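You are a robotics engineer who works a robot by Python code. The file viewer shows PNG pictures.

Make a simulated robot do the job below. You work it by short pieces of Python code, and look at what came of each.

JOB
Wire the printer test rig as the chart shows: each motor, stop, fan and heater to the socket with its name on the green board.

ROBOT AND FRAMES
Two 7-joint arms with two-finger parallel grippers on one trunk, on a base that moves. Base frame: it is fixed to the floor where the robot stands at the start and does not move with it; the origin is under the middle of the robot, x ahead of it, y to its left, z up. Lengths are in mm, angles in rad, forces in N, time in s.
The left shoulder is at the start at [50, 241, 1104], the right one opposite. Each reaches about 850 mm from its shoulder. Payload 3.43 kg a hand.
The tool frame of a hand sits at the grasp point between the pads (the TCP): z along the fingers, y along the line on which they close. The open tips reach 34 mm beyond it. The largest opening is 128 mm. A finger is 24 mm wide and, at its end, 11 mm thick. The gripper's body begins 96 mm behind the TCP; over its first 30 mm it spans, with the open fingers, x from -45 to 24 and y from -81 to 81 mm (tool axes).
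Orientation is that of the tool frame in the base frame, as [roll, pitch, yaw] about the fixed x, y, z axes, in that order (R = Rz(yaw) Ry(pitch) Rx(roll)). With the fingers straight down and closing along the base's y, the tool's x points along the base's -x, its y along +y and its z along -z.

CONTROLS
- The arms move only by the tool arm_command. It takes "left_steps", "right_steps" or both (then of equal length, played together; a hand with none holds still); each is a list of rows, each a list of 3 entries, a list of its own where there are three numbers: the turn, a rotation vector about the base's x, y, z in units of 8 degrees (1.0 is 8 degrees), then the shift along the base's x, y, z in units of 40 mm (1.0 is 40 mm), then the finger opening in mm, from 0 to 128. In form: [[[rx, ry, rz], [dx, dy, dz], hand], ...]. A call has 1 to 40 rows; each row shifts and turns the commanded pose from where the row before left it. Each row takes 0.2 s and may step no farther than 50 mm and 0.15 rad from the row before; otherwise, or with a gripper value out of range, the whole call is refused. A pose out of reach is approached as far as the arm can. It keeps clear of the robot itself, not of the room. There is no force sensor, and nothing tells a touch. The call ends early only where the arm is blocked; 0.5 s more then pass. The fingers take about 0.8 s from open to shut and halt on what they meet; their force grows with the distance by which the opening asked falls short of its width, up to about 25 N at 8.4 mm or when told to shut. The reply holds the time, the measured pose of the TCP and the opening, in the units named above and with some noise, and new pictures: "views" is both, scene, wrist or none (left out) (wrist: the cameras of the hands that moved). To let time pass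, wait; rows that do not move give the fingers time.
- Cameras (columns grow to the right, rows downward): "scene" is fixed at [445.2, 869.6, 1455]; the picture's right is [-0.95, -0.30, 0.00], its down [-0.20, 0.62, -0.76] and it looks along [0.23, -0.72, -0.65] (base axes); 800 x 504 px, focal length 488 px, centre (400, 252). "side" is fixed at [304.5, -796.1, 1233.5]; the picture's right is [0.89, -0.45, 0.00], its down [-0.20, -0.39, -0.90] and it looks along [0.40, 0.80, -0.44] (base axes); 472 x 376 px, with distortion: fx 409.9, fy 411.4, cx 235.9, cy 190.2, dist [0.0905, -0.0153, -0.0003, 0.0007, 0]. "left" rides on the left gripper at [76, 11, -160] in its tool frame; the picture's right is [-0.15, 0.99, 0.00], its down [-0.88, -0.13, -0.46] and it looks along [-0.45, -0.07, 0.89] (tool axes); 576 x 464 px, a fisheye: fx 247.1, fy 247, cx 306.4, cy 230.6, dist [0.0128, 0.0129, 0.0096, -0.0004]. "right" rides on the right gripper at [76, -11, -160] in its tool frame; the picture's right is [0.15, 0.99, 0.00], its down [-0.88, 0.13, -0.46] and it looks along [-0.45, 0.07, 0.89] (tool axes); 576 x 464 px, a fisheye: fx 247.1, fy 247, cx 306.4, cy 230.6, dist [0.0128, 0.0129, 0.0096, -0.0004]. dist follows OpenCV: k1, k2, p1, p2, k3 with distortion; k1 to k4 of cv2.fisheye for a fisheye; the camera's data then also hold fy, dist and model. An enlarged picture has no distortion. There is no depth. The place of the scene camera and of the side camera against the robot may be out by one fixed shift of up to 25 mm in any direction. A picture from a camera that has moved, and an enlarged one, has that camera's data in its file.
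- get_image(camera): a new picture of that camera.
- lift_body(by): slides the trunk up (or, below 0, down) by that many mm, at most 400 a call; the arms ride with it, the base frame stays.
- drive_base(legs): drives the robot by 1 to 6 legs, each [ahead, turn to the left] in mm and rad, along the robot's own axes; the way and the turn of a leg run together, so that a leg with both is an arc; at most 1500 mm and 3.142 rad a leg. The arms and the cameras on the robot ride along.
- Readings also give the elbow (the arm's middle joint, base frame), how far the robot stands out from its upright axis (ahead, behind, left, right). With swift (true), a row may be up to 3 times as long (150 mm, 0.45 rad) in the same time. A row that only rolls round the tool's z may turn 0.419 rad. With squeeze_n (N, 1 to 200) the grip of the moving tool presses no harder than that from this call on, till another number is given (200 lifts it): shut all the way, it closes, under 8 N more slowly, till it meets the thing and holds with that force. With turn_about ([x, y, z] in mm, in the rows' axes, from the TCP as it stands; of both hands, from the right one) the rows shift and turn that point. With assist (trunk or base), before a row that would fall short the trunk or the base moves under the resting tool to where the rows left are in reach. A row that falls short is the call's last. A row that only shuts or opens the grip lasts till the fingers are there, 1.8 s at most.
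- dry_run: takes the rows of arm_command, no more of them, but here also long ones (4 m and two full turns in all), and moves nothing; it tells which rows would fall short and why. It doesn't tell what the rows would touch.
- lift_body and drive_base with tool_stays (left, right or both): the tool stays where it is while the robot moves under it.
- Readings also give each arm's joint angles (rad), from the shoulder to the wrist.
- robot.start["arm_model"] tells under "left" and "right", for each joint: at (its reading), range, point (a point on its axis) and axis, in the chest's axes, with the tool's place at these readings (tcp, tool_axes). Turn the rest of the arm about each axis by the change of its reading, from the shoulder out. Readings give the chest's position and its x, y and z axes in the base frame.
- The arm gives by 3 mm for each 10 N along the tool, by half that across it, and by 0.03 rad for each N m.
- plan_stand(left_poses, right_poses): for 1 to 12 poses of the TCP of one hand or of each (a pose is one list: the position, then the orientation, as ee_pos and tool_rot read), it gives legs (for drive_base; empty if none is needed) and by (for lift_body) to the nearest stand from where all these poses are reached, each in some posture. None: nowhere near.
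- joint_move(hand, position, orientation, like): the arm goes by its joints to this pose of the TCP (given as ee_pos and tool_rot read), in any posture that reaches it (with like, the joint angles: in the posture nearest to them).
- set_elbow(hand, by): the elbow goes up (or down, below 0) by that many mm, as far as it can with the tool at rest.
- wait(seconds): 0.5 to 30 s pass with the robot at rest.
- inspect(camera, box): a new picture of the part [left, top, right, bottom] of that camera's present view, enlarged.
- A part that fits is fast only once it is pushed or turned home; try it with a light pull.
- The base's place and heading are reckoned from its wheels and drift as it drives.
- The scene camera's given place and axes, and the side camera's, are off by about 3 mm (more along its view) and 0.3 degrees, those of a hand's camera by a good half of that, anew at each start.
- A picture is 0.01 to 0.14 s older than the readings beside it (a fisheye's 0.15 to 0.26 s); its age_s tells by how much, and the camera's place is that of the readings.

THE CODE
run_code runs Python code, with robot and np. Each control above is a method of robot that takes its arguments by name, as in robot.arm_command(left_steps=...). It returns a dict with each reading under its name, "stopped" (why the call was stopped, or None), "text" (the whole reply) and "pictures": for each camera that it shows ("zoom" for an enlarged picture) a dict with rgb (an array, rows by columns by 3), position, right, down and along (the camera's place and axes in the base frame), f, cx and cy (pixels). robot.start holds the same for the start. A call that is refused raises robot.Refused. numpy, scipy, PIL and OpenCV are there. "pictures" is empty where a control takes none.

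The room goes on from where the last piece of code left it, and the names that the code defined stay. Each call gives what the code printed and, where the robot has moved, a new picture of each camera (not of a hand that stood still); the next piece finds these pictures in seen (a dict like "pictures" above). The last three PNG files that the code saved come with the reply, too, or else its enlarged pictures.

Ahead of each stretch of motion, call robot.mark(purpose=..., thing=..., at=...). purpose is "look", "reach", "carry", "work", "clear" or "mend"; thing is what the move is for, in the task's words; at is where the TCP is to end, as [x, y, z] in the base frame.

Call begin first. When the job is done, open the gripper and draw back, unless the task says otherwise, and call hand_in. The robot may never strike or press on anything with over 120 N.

Request:
begin()

```text
The code runs in /workdir/runs/start0.
t: 0.0
left_ee_pos: [357.6, 256.1, 1069.2]
left_tool_rot: [-3.141, 0.0, -3.141]
left_gripper_width: 127.9
left_joint angles: [-0.394, 2.278, 0.819, 1.981, -0.864, 1.56, -2.313]
left_elbow: [144.0, 465.9, 1295.0]
right_ee_pos: [427.9, -97.1, 1015.8]
right_tool_rot: [3.142, 0.002, 3.141]
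right_gripper_width: 128.0
right_joint angles: [1.606, 0.428, -1.138, 1.703, -1.473, 2.011, -1.836]
right_elbow: [339.6, -353.8, 1121.2]
trunk travel left (down, up): [-275.0, 126.0]
robot x, y, heading: [-3.3, 1.8, 0.002]
stands out: [475.0, 280.0, 541.0, 421.0]
chest position: [0.3, 0.8, 1103.8]
chest axes: [[1.0, 0.0, 0.0], [0.0, 1.0, 0.0], [0.0, 0.0, 1.0]]
at 0 s; pictures: scene, right, left, side
```

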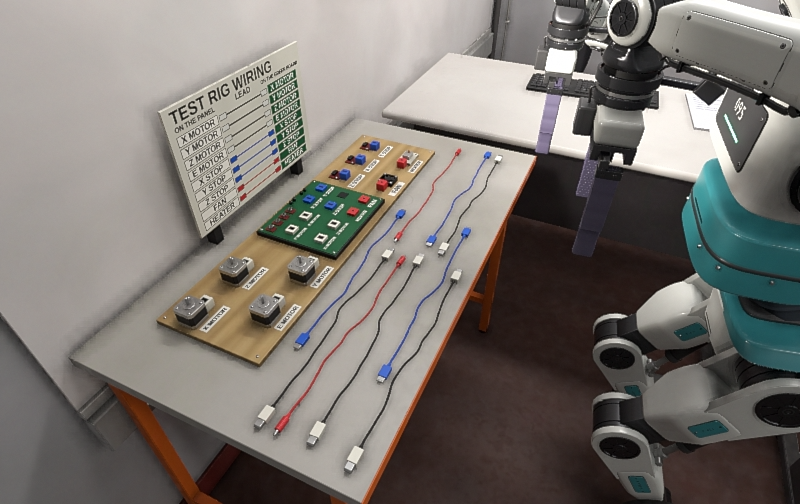

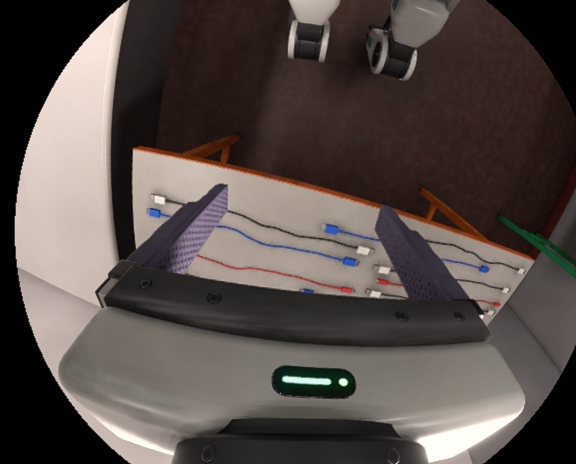

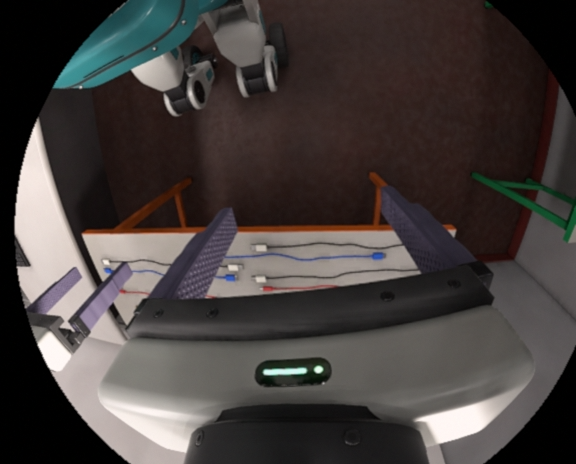

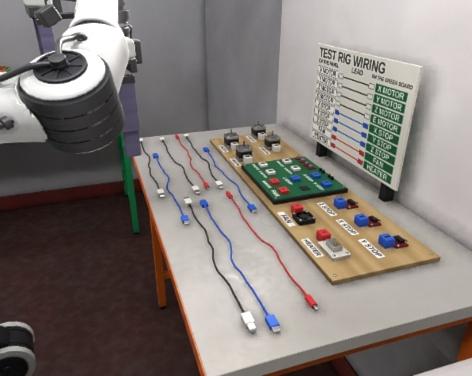

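```python
from PIL import Image
import cv2, json
print(robot.start.keys())
for k,v in robot.start.items():
    if k not in('pictures','text'): print(k,v)
for c,p in robot.start['pictures'].items():
    print(c,{k:v for k,v in p.items() if k!='rgb'})
def sv(p,name): Image.fromarray(p['rgb']).save(name)
Z={}
def zoom(cam,box,name):
    r=robot.inspect(camera=cam,box=box); p=r['pictures']['zoom']; Z[name]=p; sv(p,name+'.png'); 
    print(name,p['rgb'].shape,{k:v for k,v in p.items() if k!='rgb'}); return p
zoom('scene',[150,30,330,250],'chart')
zoom('scene',[250,170,390,265],'board')
zoom('scene',[320,125,440,205],'stops')
```

```text
dict_keys(['stopped', 'text', 't', 'left_ee_pos', 'left_tool_rot', 'left_gripper_width', 'left_joint angles', 'left_elbow', 'right_ee_pos', 'right_tool_rot', 'right_gripper_width', 'right_joint angles', 'right_elbow', 'trunk travel left (down, up)', 'robot x, y, heading', 'stands out', 'chest position', 'chest axes', 'pictures', 'arm_model'])
stopped None
t 0.0
left_ee_pos [357.6, 256.1, 1069.2]
left_tool_rot [-3.141, 0.0, -3.141]
left_gripper_width 127.9
left_joint angles [-0.394, 2.278, 0.819, 1.981, -0.864, 1.56, -2.313]
left_elbow [144.0, 465.9, 1295.0]
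right_ee_pos [427.9, -97.1, 1015.8]
right_tool_rot [3.142, 0.002, 3.141]
right_gripper_width 128.0
right_joint angles [1.606, 0.428, -1.138, 1.703, -1.473, 2.011, -1.836]
right_elbow [339.6, -353.8, 1121.2]
trunk travel left (down, up) [-275.0, 126.0]
robot x, y, heading [-3.3, 1.8, 0.002]
stands out [475.0, 280.0, 541.0, 421.0]
chest position [0.3, 0.8, 1103.8]
chest axes [[1.0, 0.0, 0.0], [0.0, 1.0, 0.0], [0.0, 0.0, 1.0]]
arm_model {'left': {'at': [-0.39444, 2.27765, 0.81786, 1.98025, -0.86446, 1.56067, -2.31186], 'range': [[-1.15192, 2.96706], [-0.40143, 2.56563], [-2.56563, 2.56563], [0.03491, 2.51327], [-2.86234, 2.86234], [-2.00713, 2.00713], [-3.00197, 3.00197]], 'point': [[50.0, 176.8, 0.0], [50.0, 241.2, 0.0], [73.2, 311.9, 55.8], [144.3, 467.4, 190.8], [220.4, 406.8, 202.9], [358.2, 256.4, 200.9], [358.2, 256.4, 145.9]], 'axis': [[0.0, -1.0, 0.0], [0.9232, 0.0, -0.3844], [-0.2496, -0.7604, -0.5995], [0.4738, 0.4441, -0.7605], [-0.6754, 0.7374, 0.0098], [0.7374, 0.6754, 0.0003], [-0.0004, 0.0, 1.0]], 'slides': [False, False, False, False, False, False, False], 'tcp': [358.3, 256.4, -35.1], 'tool_axes': [[-1.0, -0.0005, -0.0004], [-0.0005, 1.0, 0.0], [0.0004, 0.0, -1.0]]}, 'right': {'at': [1.60588, 0.42691, -1.13726, 1.70309, -1.47323, 2.00992, -1.83661], 'range': [[-1.15192, 2.96706], [-0.40143, 2.56563], [-2.56563, 2.56563], [0.03491, 2.51327], [-2.86234, 2.86234], [-2.00713, 2.00713], [-3.00197, 3.00197]], 'point': [[50.0, -176.7, 0.0], [50.0, -241.1, 0.0], [134.6, -279.7, 3.0], [339.2, -353.0, 18.6], [381.0, -275.1, 61.1], [429.5, -97.0, 147.8], [429.5, -97.0, 92.8]], 'axis': [[0.0, -1.0, 0.0], [0.0351, 0.0, -0.9994], [0.9097, -0.414, 0.032], [-0.2057, -0.3824, 0.9008], [0.2376, 0.8735, 0.425], [-0.9649, 0.2627, -0.0006], [0.0005, -0.0004, -1.0]], 'slides': [False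, False, False, False, False, False, False], 'tcp': [429.6, -97.0, -88.2], 'tool_axes': [[-1.0, 0.0001, -0.0005], [0.0001, 1.0, -0.0004], [0.0005, -0.0004, -1.0]]}}
scene {'position': array([ 445.2,  869.6, 1455. ]), 'right': array([-0.9542, -0.2993,  0.    ]), 'down': array([-0.1953,  0.6225, -0.7579]), 'along': array([ 0.2269, -0.7232, -0.6524]), 'f': 488.1, 'cx': 400.0, 'cy': 252.0, 'age_s': 0.072}
right {'position': array([ 354.6, -108.4, 1174.2]), 'right': array([-1.466e-01,  9.892e-01, -2.000e-04]), 'down': array([0.8804, 0.1305, 0.4558]), 'along': array([ 0.4509,  0.0667, -0.8901]), 'f': 247.1, 'cx': 306.4, 'cy': 230.6, 'fy': 247.0, 'dist': array([ 0.0128,  0.0129,  0.0096, -0.0004]), 'model': 'fisheye', 'age_s': 0.218}
left {'position': array([ 283.3,  269.1, 1228.6]), 'right': array([0.1463, 0.9892, 0.0013]), 'down': array([ 0.8805, -0.1308,  0.4555]), 'along': array([ 0.4508, -0.0655, -0.8903]), 'f': 247.1, 'cx': 306.4, 'cy': 230.6, 'fy': 247.0, 'dist': array([ 0.0128,  0.0129,  0.0096, -0.0004]), 'model': 'fisheye', 'age_s': 0.226}
side {'position': array([ 304.5, -796.1, 1233.5]), 'right': array([ 0.8941, -0.4479,  0.    ]), 'down': array([-0.1969, -0.3932, -0.8981]), 'along': array([ 0.4022,  0.803 , -0.4397]), 'f': 409.9, 'cx': 235.9, 'cy': 190.2, 'fy': 411.4, 'dist': array([ 0.0905, -0.0153, -0.0003,  0.0007,  0.    ]), 'model': 'radial', 'age_s': 0.053}
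chart (504, 800, 3) {'position': array([ 445.2,  869.6, 1455. ]), 'right': array([-0.9542, -0.2993,  0.    ]), 'down': array([-0.1953,  0.6225, -0.7579]), 'along': array([ 0.2269, -0.7232, -0.6524]), 'f': 1118.2, 'cx': 766.5, 'cy': 508.6, 'age_s': 0.072}
board (504, 800, 3) {'position': array([ 445.2,  869.6, 1455. ]), 'right': array([-0.9542, -0.2993,  0.    ]), 'down': array([-0.1953,  0.6225, -0.7579]), 'along': array([ 0.2269, -0.7232, -0.6524]), 'f': 2589.5, 'cx': 824.4, 'cy': 435.0, 'age_s': 0.072}
stops (504, 800, 3) {'position': array([ 445.2,  869.6, 1455. ]), 'right': array([-0.9542, -0.2993,  0.    ]), 'down': array([-0.1953,  0.6225, -0.7579]), 'along': array([ 0.2269, -0.7232, -0.6524]), 'f': 3075.1, 'cx': 526.0, 'cy': 800.1, 'age_s': 0.072}
at 0 s; pictures: chart.png, board.png, stops.png
```

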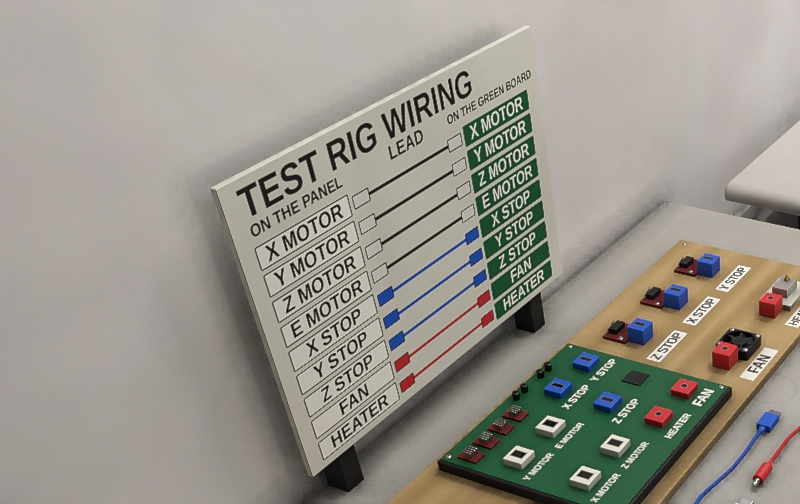

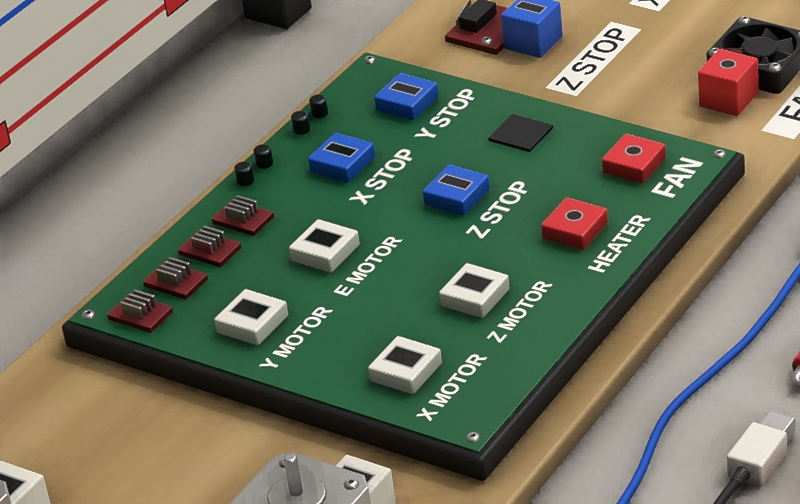

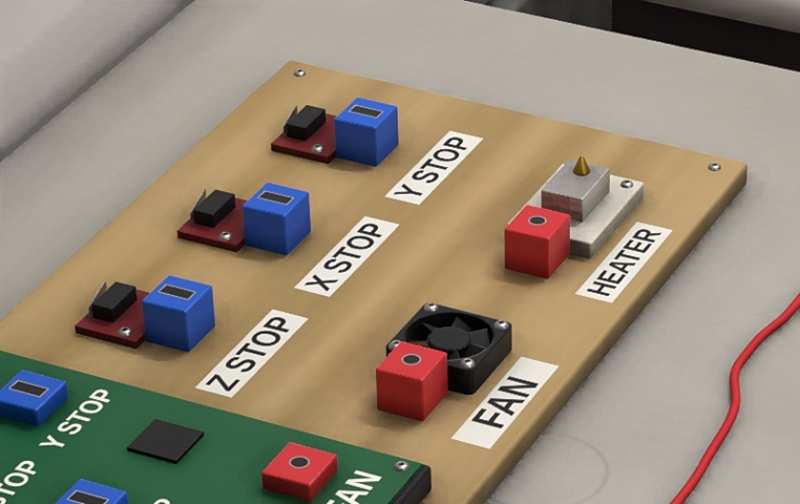

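```python
zoom('scene',[160,245,330,345],'motors')
zoom('scene',[240,385,380,480],'plugsL')
zoom('scene',[370,200,490,290],'plugsM')
```

```text
motors (504, 800, 3) {'position': array([ 445.2,  869.6, 1455. ]), 'right': array([-0.9542, -0.2993,  0.    ]), 'down': array([-0.1953,  0.6225, -0.7579]), 'along': array([ 0.2269, -0.7232, -0.6524]), 'f': 2297.0, 'cx': 1129.4, 'cy': 49.6, 'age_s': 0.072}
plugsL (504, 800, 3) {'position': array([ 445.2,  869.6, 1455. ]), 'right': array([-0.9542, -0.2993,  0.    ]), 'down': array([-0.1953,  0.6225, -0.7579]), 'along': array([ 0.2269, -0.7232, -0.6524]), 'f': 2589.5, 'cx': 877.5, 'cy': -705.6, 'age_s': 0.072}
plugsM (504, 800, 3) {'position': array([ 445.2,  869.6, 1455. ]), 'right': array([-0.9542, -0.2993,  0.    ]), 'down': array([-0.1953,  0.6225, -0.7579]), 'along': array([ 0.2269, -0.7232, -0.6524]), 'f': 2733.4, 'cx': 232.0, 'cy': 291.2, 'age_s': 0.072}
at 0 s; pictures: motors.png, plugsL.png, plugsM.png
```

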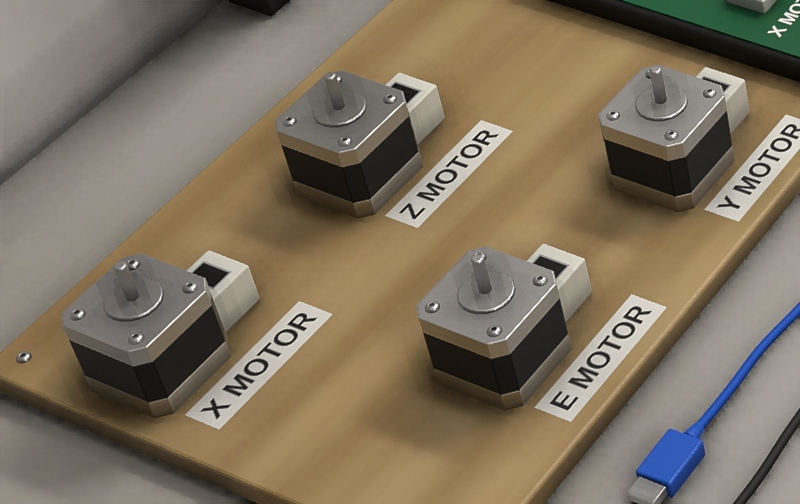

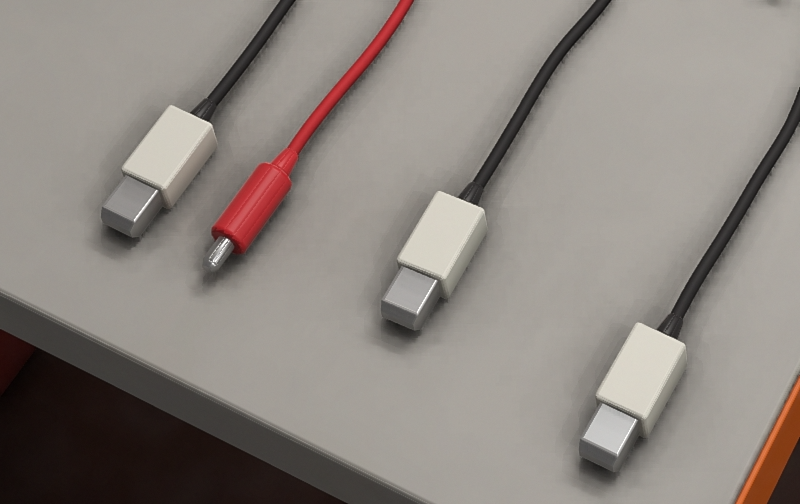

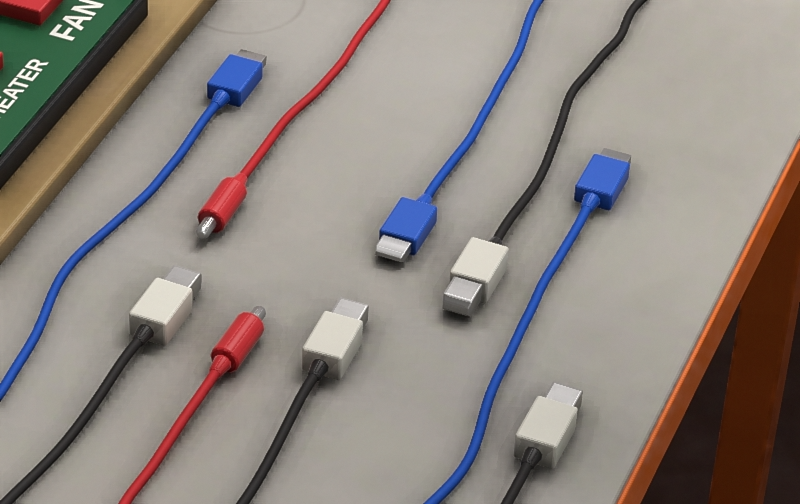

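```python
zoom('side',[230,285,330,345],'s_plugsR')
zoom('side',[150,175,270,235],'s_plugsM')
zoom('side',[235,150,355,215],'s_board')
```

```text
s_plugsR (376, 472, 3) {'position': array([ 304.5, -796.1, 1233.5]), 'right': array([ 0.8941, -0.4479,  0.    ]), 'down': array([-0.1969, -0.3932, -0.8981]), 'along': array([ 0.4022,  0.803 , -0.4397]), 'f': 1953.0, 'cx': 27.8, 'cy': -398.1, 'age_s': 0.053}
s_plugsM (376, 472, 3) {'position': array([ 304.5, -796.1, 1233.5]), 'right': array([ 0.8941, -0.4479,  0.    ]), 'down': array([-0.1969, -0.3932, -0.8981]), 'along': array([ 0.4022,  0.803 , -0.4397]), 'f': 1616.4, 'cx': 337.6, 'cy': 129.9, 'age_s': 0.053}
s_board (376, 472, 3) {'position': array([ 304.5, -796.1, 1233.5]), 'right': array([ 0.8941, -0.4479,  0.    ]), 'down': array([-0.1969, -0.3932, -0.8981]), 'along': array([ 0.4022,  0.803 , -0.4397]), 'f': 1624.9, 'cx': 3.3, 'cy': 218.4, 'age_s': 0.053}
at 0 s; pictures: s_plugsR.png, s_plugsM.png, s_board.png
```

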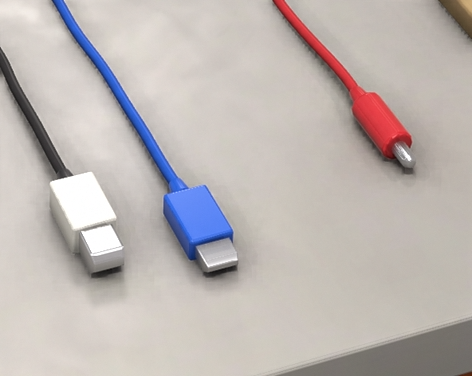

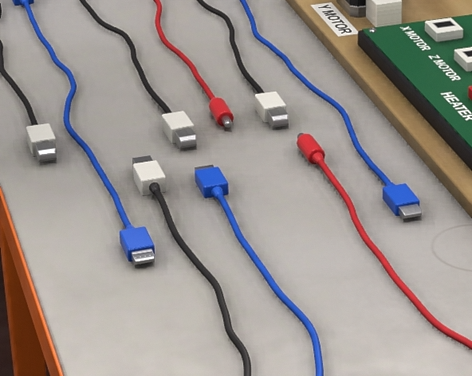

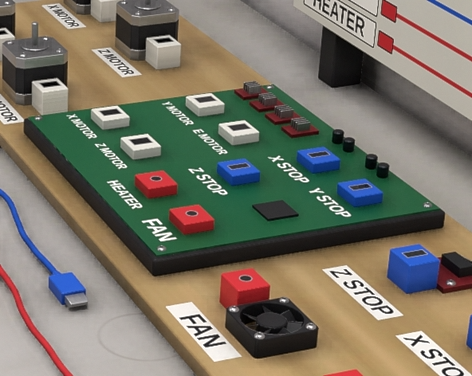

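```python
np.set_printoptions(precision=2,suppress=True,linewidth=160)
from scipy.spatial.transform import Rotation as Rot
from scipy.optimize import least_squares
def camR(p): return np.array([p['right'],p['down'],p['along']],float)
def ray(p,u,v):
    fy=p.get('fy',p['f']); m=p.get('model')
    K=np.array([[p['f'],0,p['cx']],[0,fy,p['cy']],[0,0,1.]])
    pt=np.array([[[u,v]]],float)
    if m=='fisheye': x,y=cv2.fisheye.undistortPoints(pt,K,np.array(p['dist'],float))[0,0]
    elif m=='radial': x,y=cv2.undistortPoints(pt,K,np.array(p['dist'],float))[0,0]
    else: x,y=(u-p['cx'])/p['f'],(v-p['cy'])/fy
    d=camR(p).T@np.array([x,y,1.]); return np.array(p['position'],float),d/np.linalg.norm(d)
def proj(p,X):
    X=np.atleast_2d(np.array(X,float)); c=(X-p['position'])@camR(p).T
    fy=p.get('fy',p['f']); m=p.get('model')
    if m=='fisheye':
        r=np.hypot(c[:,0],c[:,1]); th=np.arctan2(r,c[:,2]); k=p['dist']
        td=th*(1+k[0]*th**2+k[1]*th**4+k[2]*th**6+k[3]*th**8); s=td/np.maximum(r,1e-9)
        x,y=c[:,0]*s,c[:,1]*s
    else:
        x,y=c[:,0]/c[:,2],c[:,1]/c[:,2]
        if m=='radial':
            k1,k2,p1,p2,k3=p['dist']; r2=x*x+y*y; g=1+k1*r2+k2*r2**2+k3*r2**3
            x,y=x*g+2*p1*x*y+p2*(r2+2*x*x),y*g+p1*(r2+2*y*y)+2*p2*x*y
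    return np.c_[p['f']*x+p['cx'],fy*y+p['cy']]
def onz(p,u,v,z):
    o,d=ray(p,u,v); return o+d*(z-o[2])/d[2]
def tri(*obs):
    A=np.zeros((3,3));b=np.zeros(3);rs=[]
    for p,u,v in obs:
        o,d=ray(p,u,v); M=np.eye(3)-np.outer(d,d); A+=M;b+=M@o;rs.append((o,M))
    X=np.linalg.solve(A,b); return X,[round(float(np.linalg.norm(M@(X-o))),2) for o,M in rs]
B,S=Z['board'],Z['s_board']
for n,a,b in [('Xm',(403,356),(110,111)),('Zm',(474,281),(141,140)),('Ym',(251,308),(204,99)),('Em',(324,237),(238,127)),('Xs',(341,149),(318,155)),('Ys',(406,88),(360,187)),('Zs',(455,181),(238,167)),('H',(574,215),(155,180)),('F',(634,150),(191,213)),('scr1',(720,153),(161,248)),('scr2',(370,59),(427,204)),('scr3',(473,436),(41,117))]:
    print(n,*tri((B,*a),(S,*b)))
print('fan',*tri((Z['stops'],411,359),(S,245,279)))
print('zstop',*tri((Z['stops'],178,291),(S,414,253)))
print('blue1',*tri((Z['plugsM'],237,72),(Z['s_plugsM'],401,193)))
print('blue2',*tri((Z['plugsM'],603,173),(Z['s_plugsM'],137,239)))
print('white',*tri((Z['plugsM'],547,423),(Z['s_plugsM'],41,132)))
```

```text
Xm [856.32 135.9  789.77] [0.7, 0.7]
Zm [848.83  80.55 789.82] [0.86, 0.86]
Ym [929.92 125.77 789.64] [0.38, 0.38]
Em [922.79  71.07 789.48] [0.34, 0.34]
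Xs [944.87   7.49 788.98] [0.06, 0.06]
Ys [937.67 -47.09 789.24] [0.21, 0.21]
Zs [885.49  15.26 789.01] [0.02, 0.02]
H [825.7   22.91 788.66] [0.01, 0.01]
F [818.42 -31.3  789.41] [0.52, 0.52]
scr1 [784.51 -51.27 781.71] [0.59, 0.59]
scr2 [970.14 -75.2  782.01] [0.34, 0.34]
scr3 [814.64 164.41 781.67] [1.67, 1.67]
fan [ 802.42 -115.14  786.95] [0.14, 0.14]
zstop [ 910.49 -134.16  787.67] [0.2, 0.2]
blue1 [727.82 -35.22 763.87] [1.23, 1.23]
blue2 [564.57 -14.12 763.  ] [1.18, 1.18]
white [554.63 141.12 766.04] [1.91, 1.91]
at 0 s; pictures: none, as the robot has not moved
```

```python
def tiles(cam,x0,y0,x1,y1,w,h):
    out=[]
    for y in range(y0,y1,h-6):
        for x in range(x0,x1,w-6):
            W,H=(800,504) if cam=='scene' else (472,376)
            xx=min(x,W-w);yy=min(y,H-h)
            out.append(robot.inspect(camera=cam,box=[xx,yy,xx+w,yy+h])['pictures']['zoom'])
    return out
TS=tiles('scene',60,110,540,504,200,126)
def ortho(ps,z,xr,yr,res):
    xs=np.arange(xr[1],xr[0],-res); ys=np.arange(yr[1],yr[0],-res)
    XX,YY=np.meshgrid(xs,ys,indexing='ij'); P=np.c_[XX.ravel(),YY.ravel(),np.full(XX.size,z)]
    out=np.zeros((len(xs),len(ys),3),np.uint8)
    for p in ps:
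        uv=proj(p,P).astype(np.float32); h,w=p['rgb'].shape[:2]
        mu=uv[:,0].reshape(XX.shape); mv=uv[:,1].reshape(XX.shape)
        im=cv2.remap(np.ascontiguousarray(p['rgb']),mu,mv,cv2.INTER_CUBIC)
        m=(mu>1)&(mu<w-2)&(mv>1)&(mv<h-2); out[m]=im[m]
    return out
def grid(im,xr,yr,res,step=100):
    im=im.copy()
    for x in range(int(np.ceil(xr[0]/step)*step),int(xr[1]),step):
        r=int((xr[1]-x)/res); cv2.line(im,(0,r),(im.shape[1],r),(255,255,0),1); cv2.putText(im,str(x),(2,r-3),0,0.45,(255,255,0),1)
    for y in range(int(np.ceil(yr[0]/step)*step),int(yr[1]),step):
        c=int((yr[1]-y)/res); cv2.line(im,(c,0),(c,im.shape[0]),(255,255,0),1); cv2.putText(im,str(y),(c+2,12),0,0.45,(255,255,0),1)
    return im
xr,yr=(400,1200),(-560,720)
im=ortho(TS,758,xr,yr,0.8); Image.fromarray(grid(im,xr,yr,0.8)).save('top.png')
```

```text
at 0 s; pictures: top.png
```

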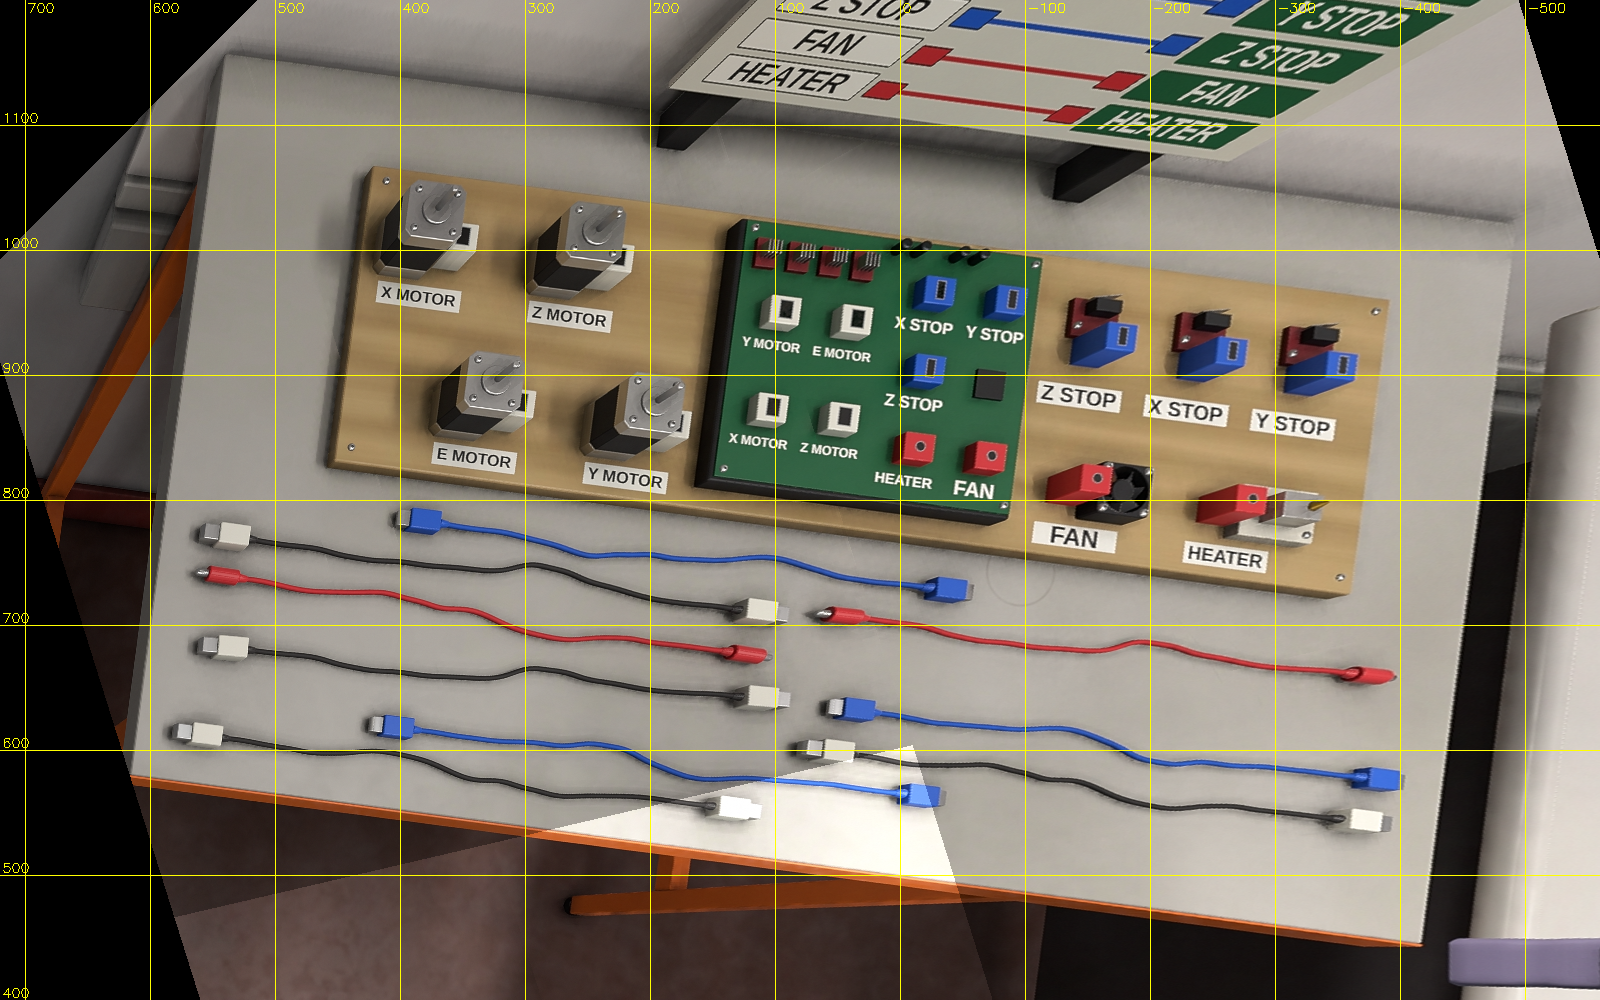

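```python
def zq(cam,u,v,k=6):
    W,H={'scene':(800,504),'side':(472,376)}.get(cam,(576,464))
    w,h=W/k,H/k; x=min(max(u-w/2,0),W-w); y=min(max(v-h/2,0),H-h)
    return robot.inspect(camera=cam,box=[int(x),int(y),int(x+w),int(y+h)])['pictures']['zoom']
def crop(p,u,v,r,s):
    im=Image.fromarray(p['rgb']).crop((int(u-r),int(v-r),int(u+r),int(v+r))); return np.array(im.resize((int(2*r*s),int(2*r*s)),Image.LANCZOS))
SC=robot.start['pictures']['scene']; SD=robot.start['pictures']['side']
def look3(cam,X,r,s):
    base={'scene':SC,'side':SD}[cam]; u,v=proj(base,X)[0]; p=zq(cam,u,v); a,b=proj(p,X)[0]; return crop(p,a,b,r,s)
ims=[look3('scene',X,50,4) for X in [(856,136,789),(930,126,789),(945,7,789),(826,23,789),(612,570,757),(682,550,757),(620,415,755),(740,555,755)]]
Image.fromarray(np.vstack([np.hstack(ims[:4]),np.hstack(ims[4:])])).save('a.png')
ims=[look3('side',X,50,4) for X in [(856,136,789),(910,-134,788),(802,-115,787),(800,-240,787),(543,-375,757),(575,-390,755),(660,-385,755),(552,120,755)]]
Image.fromarray(np.vstack([np.hstack(ims[:4]),np.hstack(ims[4:])])).save('b.png')
p=robot.inspect(camera='scene',box=[500,20,720,270])['pictures']['zoom']; sv(p,'c.png')
```

```text
at 0 s; pictures: a.png, b.png, c.png
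```

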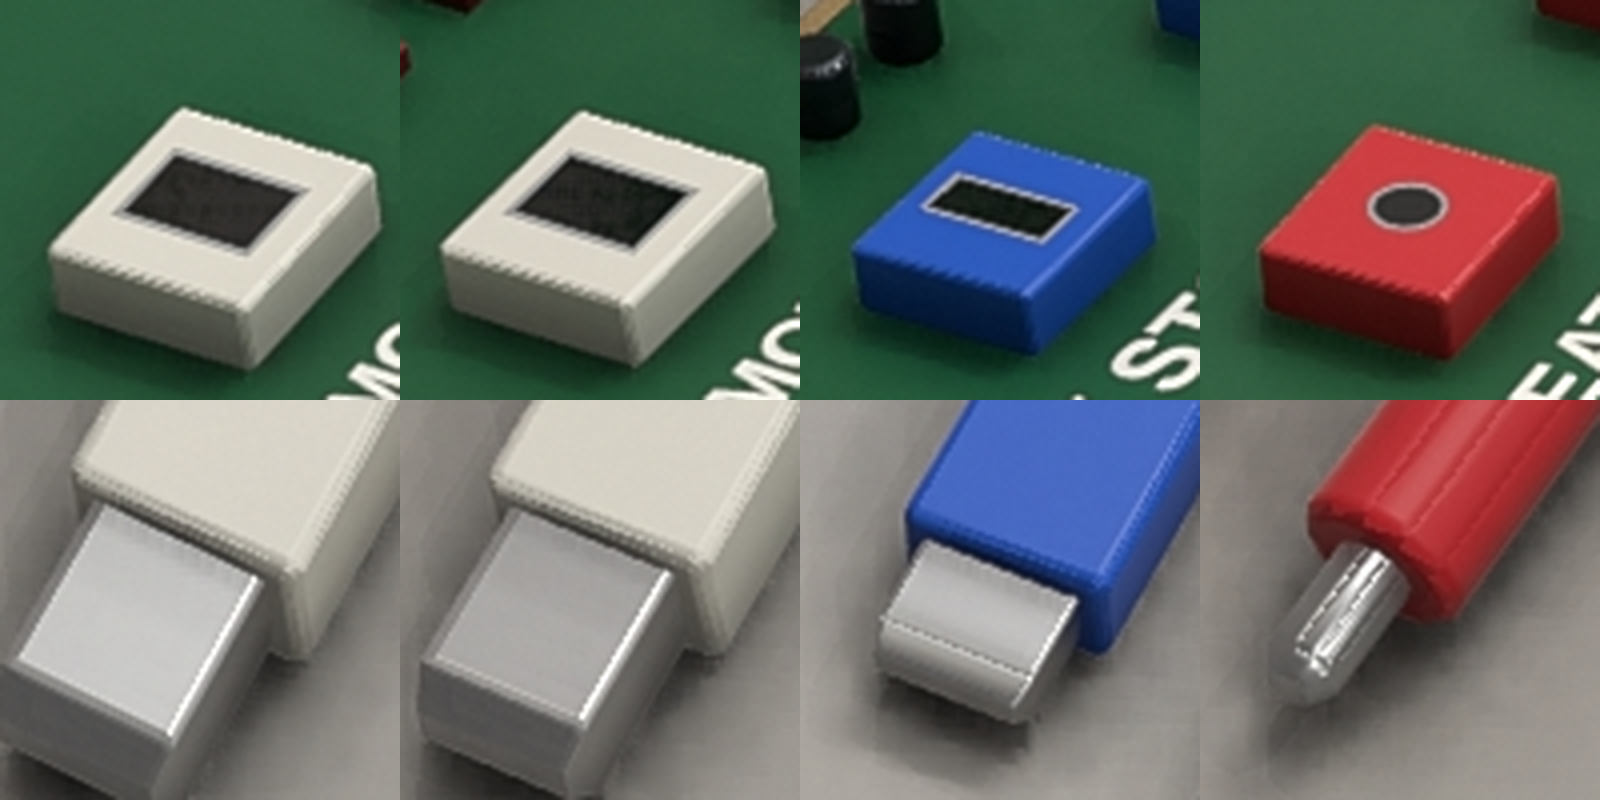

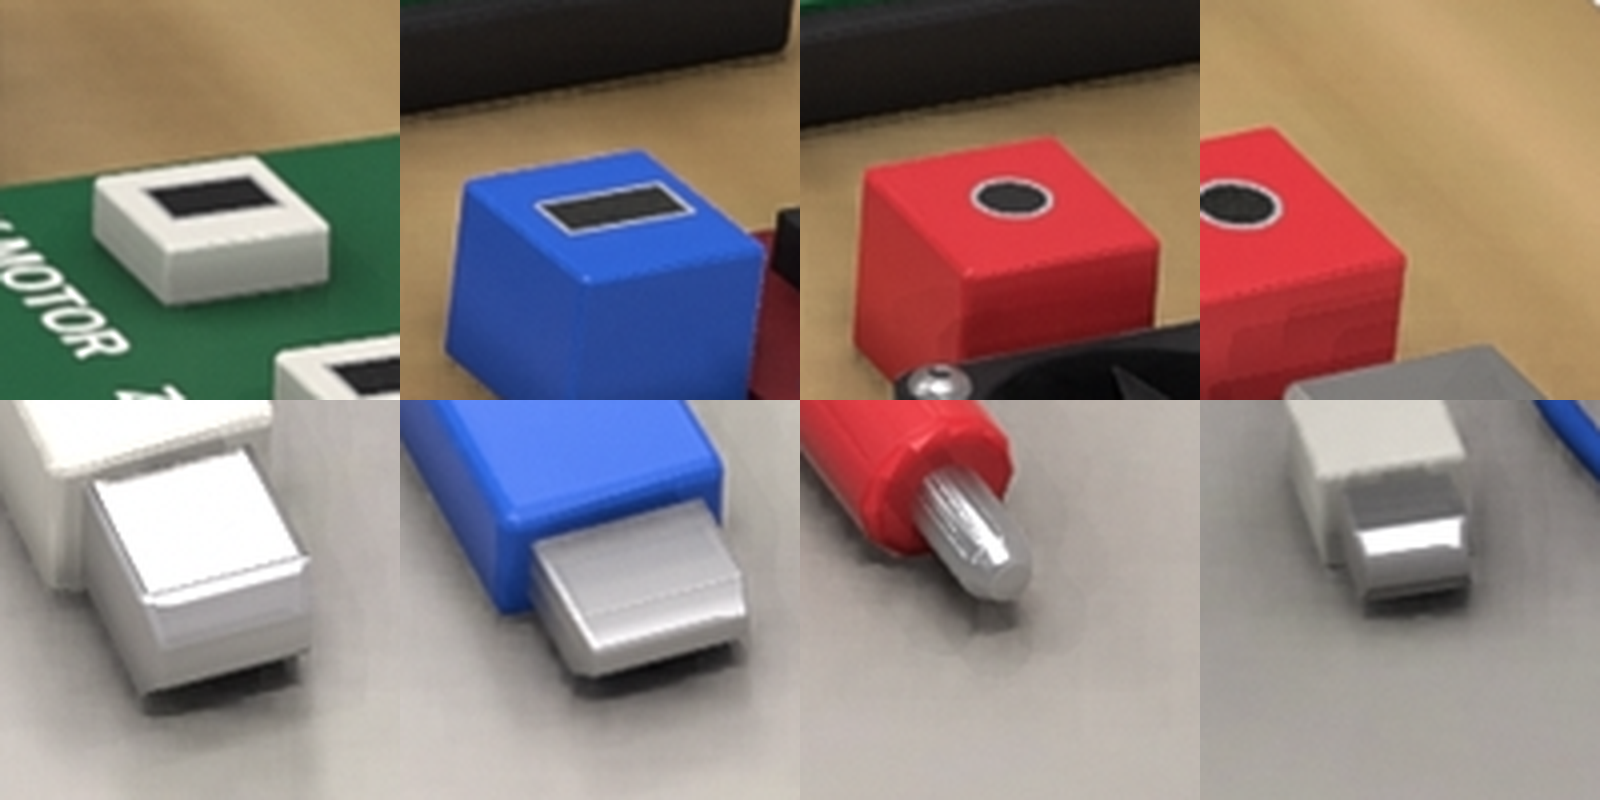

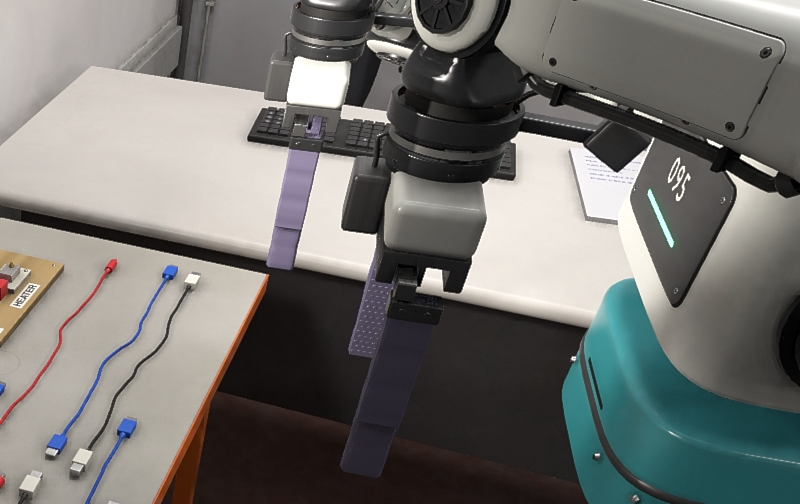

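```python
def ony(p,u,v,y):
    o,d=ray(p,u,v); return o+d*(y-o[1])/d[1]
p=robot.inspect(camera='scene',box=[420,150,800,504])['pictures']['zoom']
im=p['rgb'].copy()
for x in range(0,401,50):
    pts=proj(p,[[x,0,z] for z in range(0,1101,50)]).astype(int)
    cv2.polylines(im,[pts],False,(255,255,0),1)
    cv2.putText(im,str(x),tuple(pts[-6]),0,0.4,(255,255,0),1)
for z in range(0,1101,100):
    pts=proj(p,[[x,0,z] for x in range(0,401,50)]).astype(int)
    cv2.polylines(im,[pts],False,(0,255,255),1); cv2.putText(im,str(z),tuple(pts[-1]),0,0.4,(0,255,255),1)
Image.fromarray(im).resize((1600,1008),Image.LANCZOS).save('a.png')
p=robot.inspect(camera='right',box=[120,0,560,280])['pictures']['zoom']; sv(p,'b.png')
p=robot.inspect(camera='left',box=[50,0,490,300])['pictures']['zoom']; sv(p,'c.png')
```

```text
at 0 s; pictures: a.png, b.png, c.png
```

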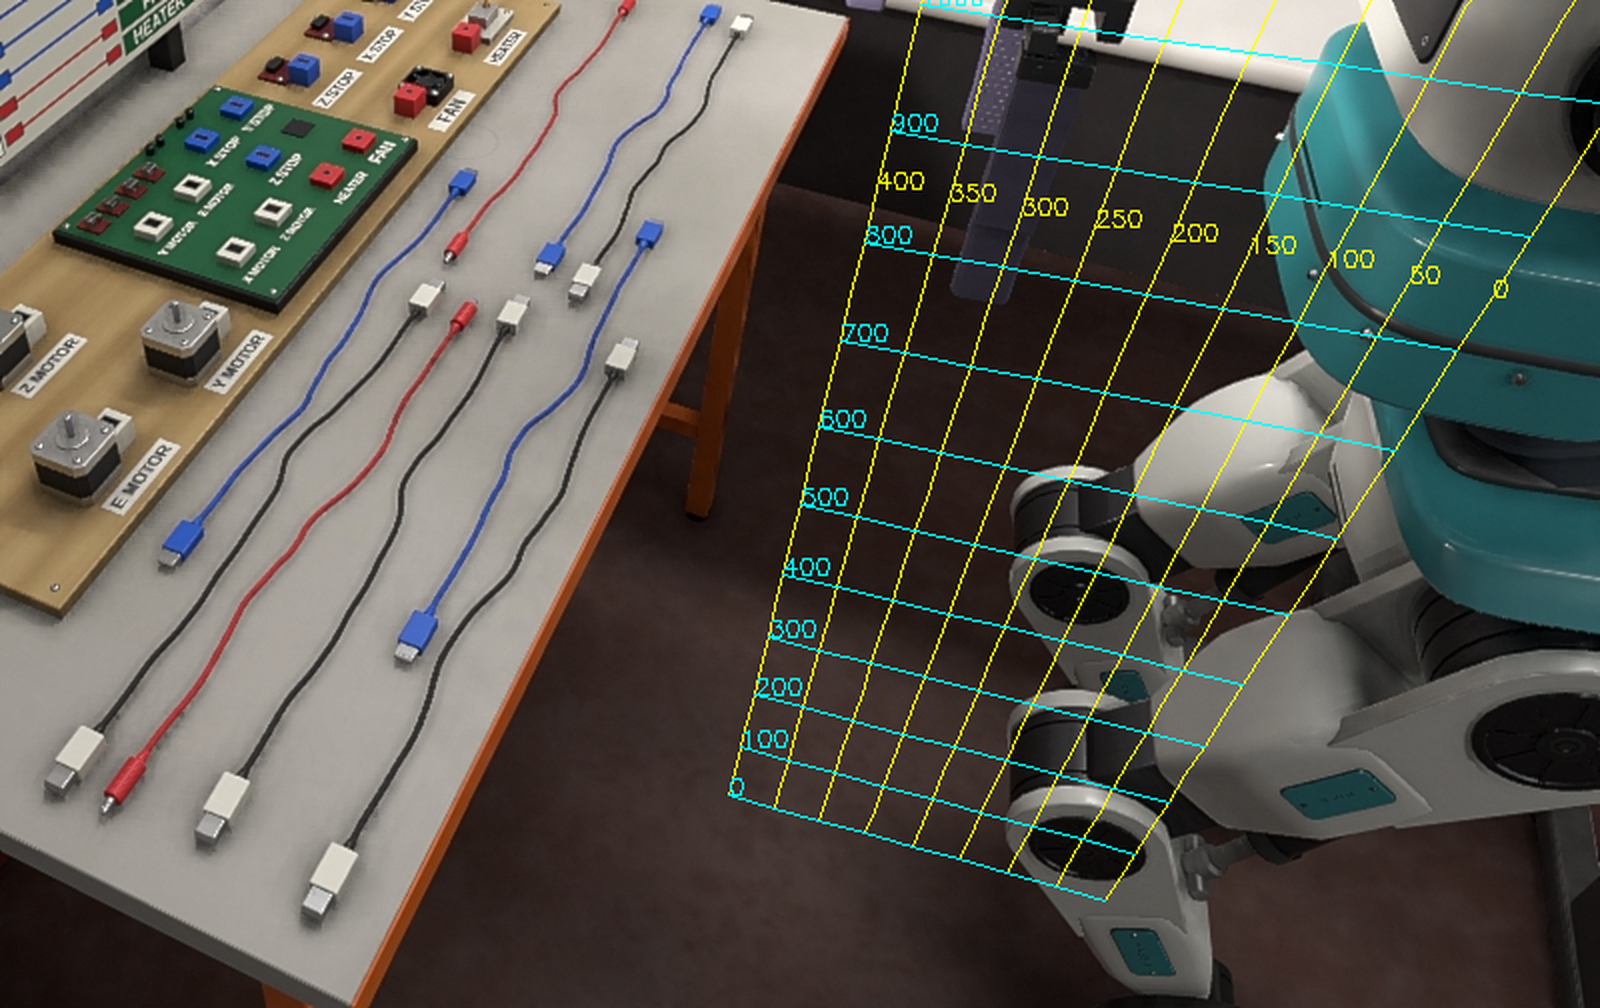

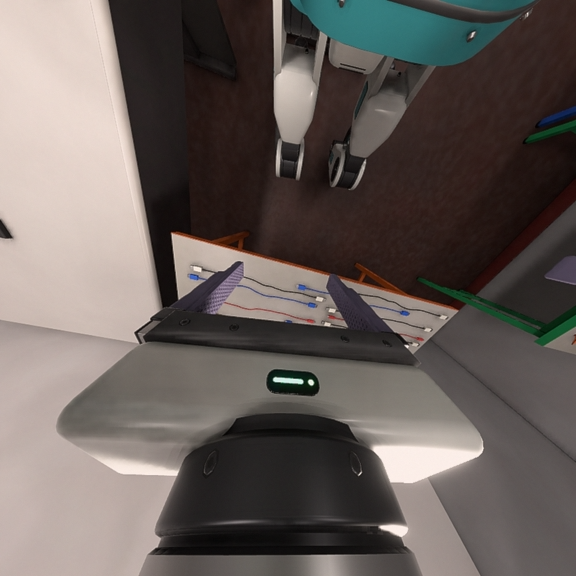

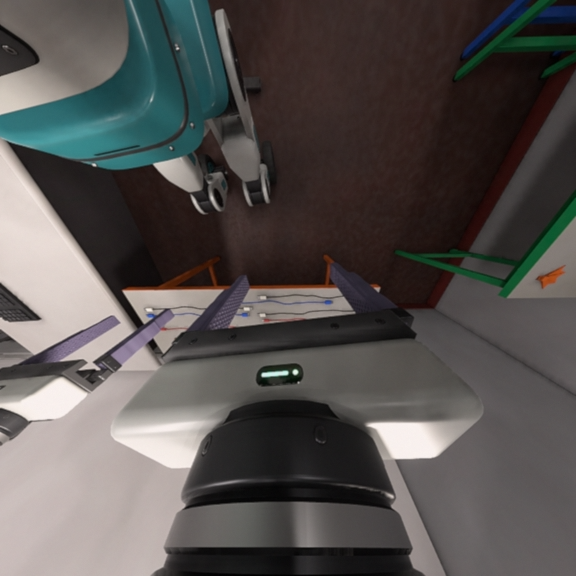

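```python
import time, os, pickle
print(os.cpu_count())
t0=time.time()
TS6=tiles('scene',150,125,520,480,133,84)
TD6=tiles('side',130,120,440,340,78,62)
print(len(TS6),len(TD6),time.time()-t0)
pickle.dump((TS6,TD6,SC,SD),open('tiles.pkl','wb'))
def best(ps,X):
    b=None
    for p in ps:
        u,v=proj(p,X)[0]; h,w=p['rgb'].shape[:2]; m=min(u,v,w-u,h-v)
        if b is None or m>b[0]: b=(m,p,u,v)
    return b
def view(ps,X,r=50,s=4,ticks=True):
    m,p,u,v=best(ps,X); u0,v0=int(u-r),int(v-r)
    im=np.array(Image.fromarray(p['rgb']).crop((u0,v0,u0+2*r,v0+2*r)).resize((2*r*s,2*r*s),Image.LANCZOS))
    q=dict(p); q['rgb']=im; q['f']=p['f']*s; q['cx']=(p['cx']-u0)*s; q['cy']=(p['cy']-v0)*s
    if 'fy' in q: q['fy']=p['fy']*s
    return q
print(TS6[0]['f'],TS6[0]['cx'],TS6[0]['cy'],TD6[0]['f'],TD6[0]['cx'],TD6[0]['cy'])
# check pixel convention: compare zoom with base
p=robot.inspect(camera='scene',box=[300,200,400,263])['pictures']['zoom']; print(p['f'],p['cx'],p['cy'],p['rgb'].shape)
```

```text
2
15 20 31.26121187210083
2928.6 1501.0 762.0 2497.1 641.4 425.3
3904.9 800.0 416.0 (504, 800, 3)
at 0 s; pictures: 076_zoom.png, 077_zoom.png, 078_zoom.png
```

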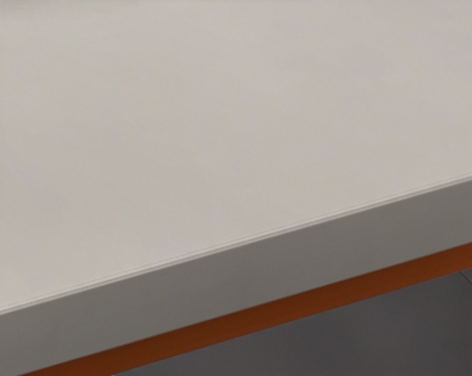

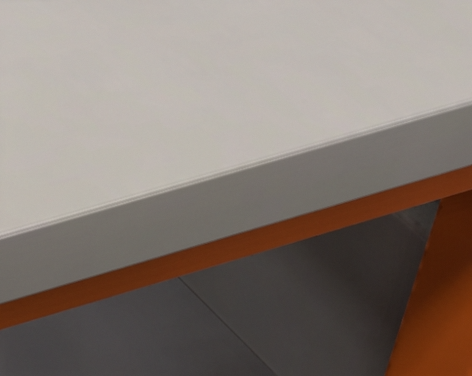

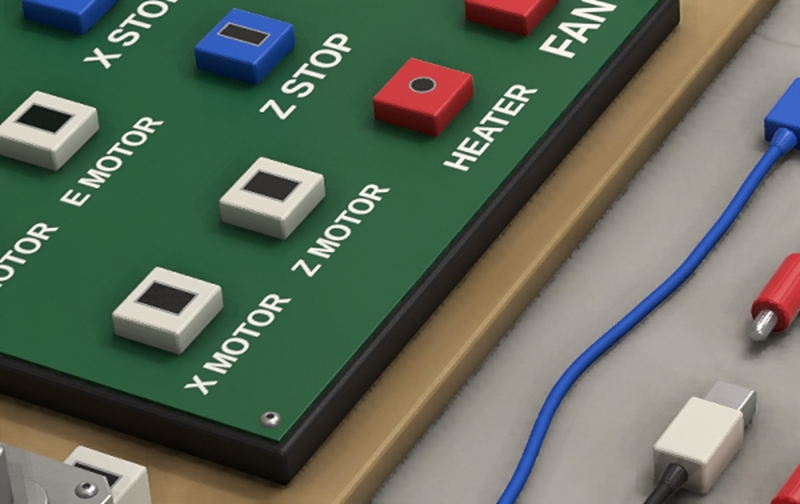

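```python
from scipy import ndimage as ndi
S0={'bXm':(856.3,135.9,789.7),'bZm':(848.8,80.5,789.7),'bYm':(929.9,125.8,789.6),'bEm':(922.8,71.1,789.5),'bXs':(944.9,7.5,789),'bYs':(937.7,-47.1,789.2),'bZs':(885.5,15.3,789),'bH':(825.7,22.9,789),'bF':(818.4,-31.3,789.4),
'pF':(802.4,-115.1,787),'pZs':(910.5,-134.2,787.7)}
S0['pXs']=onz(Z['stops'],275,198,787.5); S0['pYs']=onz(Z['stops'],366,112,787.5); S0['pH']=onz(Z['stops'],537,220,787)
for n,uv in dict(pXm=(207,272),pZm=(402,93),pEm=(543,265),pYm=(708,88)).items(): S0[n]=onz(Z['motors'],*uv,788)
ims=[];ims2=[]
for n,X in S0.items():
    for L,T in((ims,TS6),(ims2,TD6)):
        q=view(T,X,44,3); im=q['rgb'].copy(); cv2.putText(im,n,(3,15),0,0.5,(255,255,0),1); cv2.drawMarker(im,tuple(proj(q,X)[0].astype(int)),(0,255,0),0,8,1); L.append(im)
def mosaic(ims,n):
    ims=list(ims)
    while len(ims)%n: ims.append(np.zeros_like(ims[0]))
    return np.vstack([np.hstack(ims[i:i+n]) for i in range(0,len(ims),n)])
Image.fromarray(mosaic(ims,6)).save('a.png'); Image.fromarray(mosaic(ims2,6)).save('b.png')
```

```text
at 0 s; pictures: a.png, b.png
```

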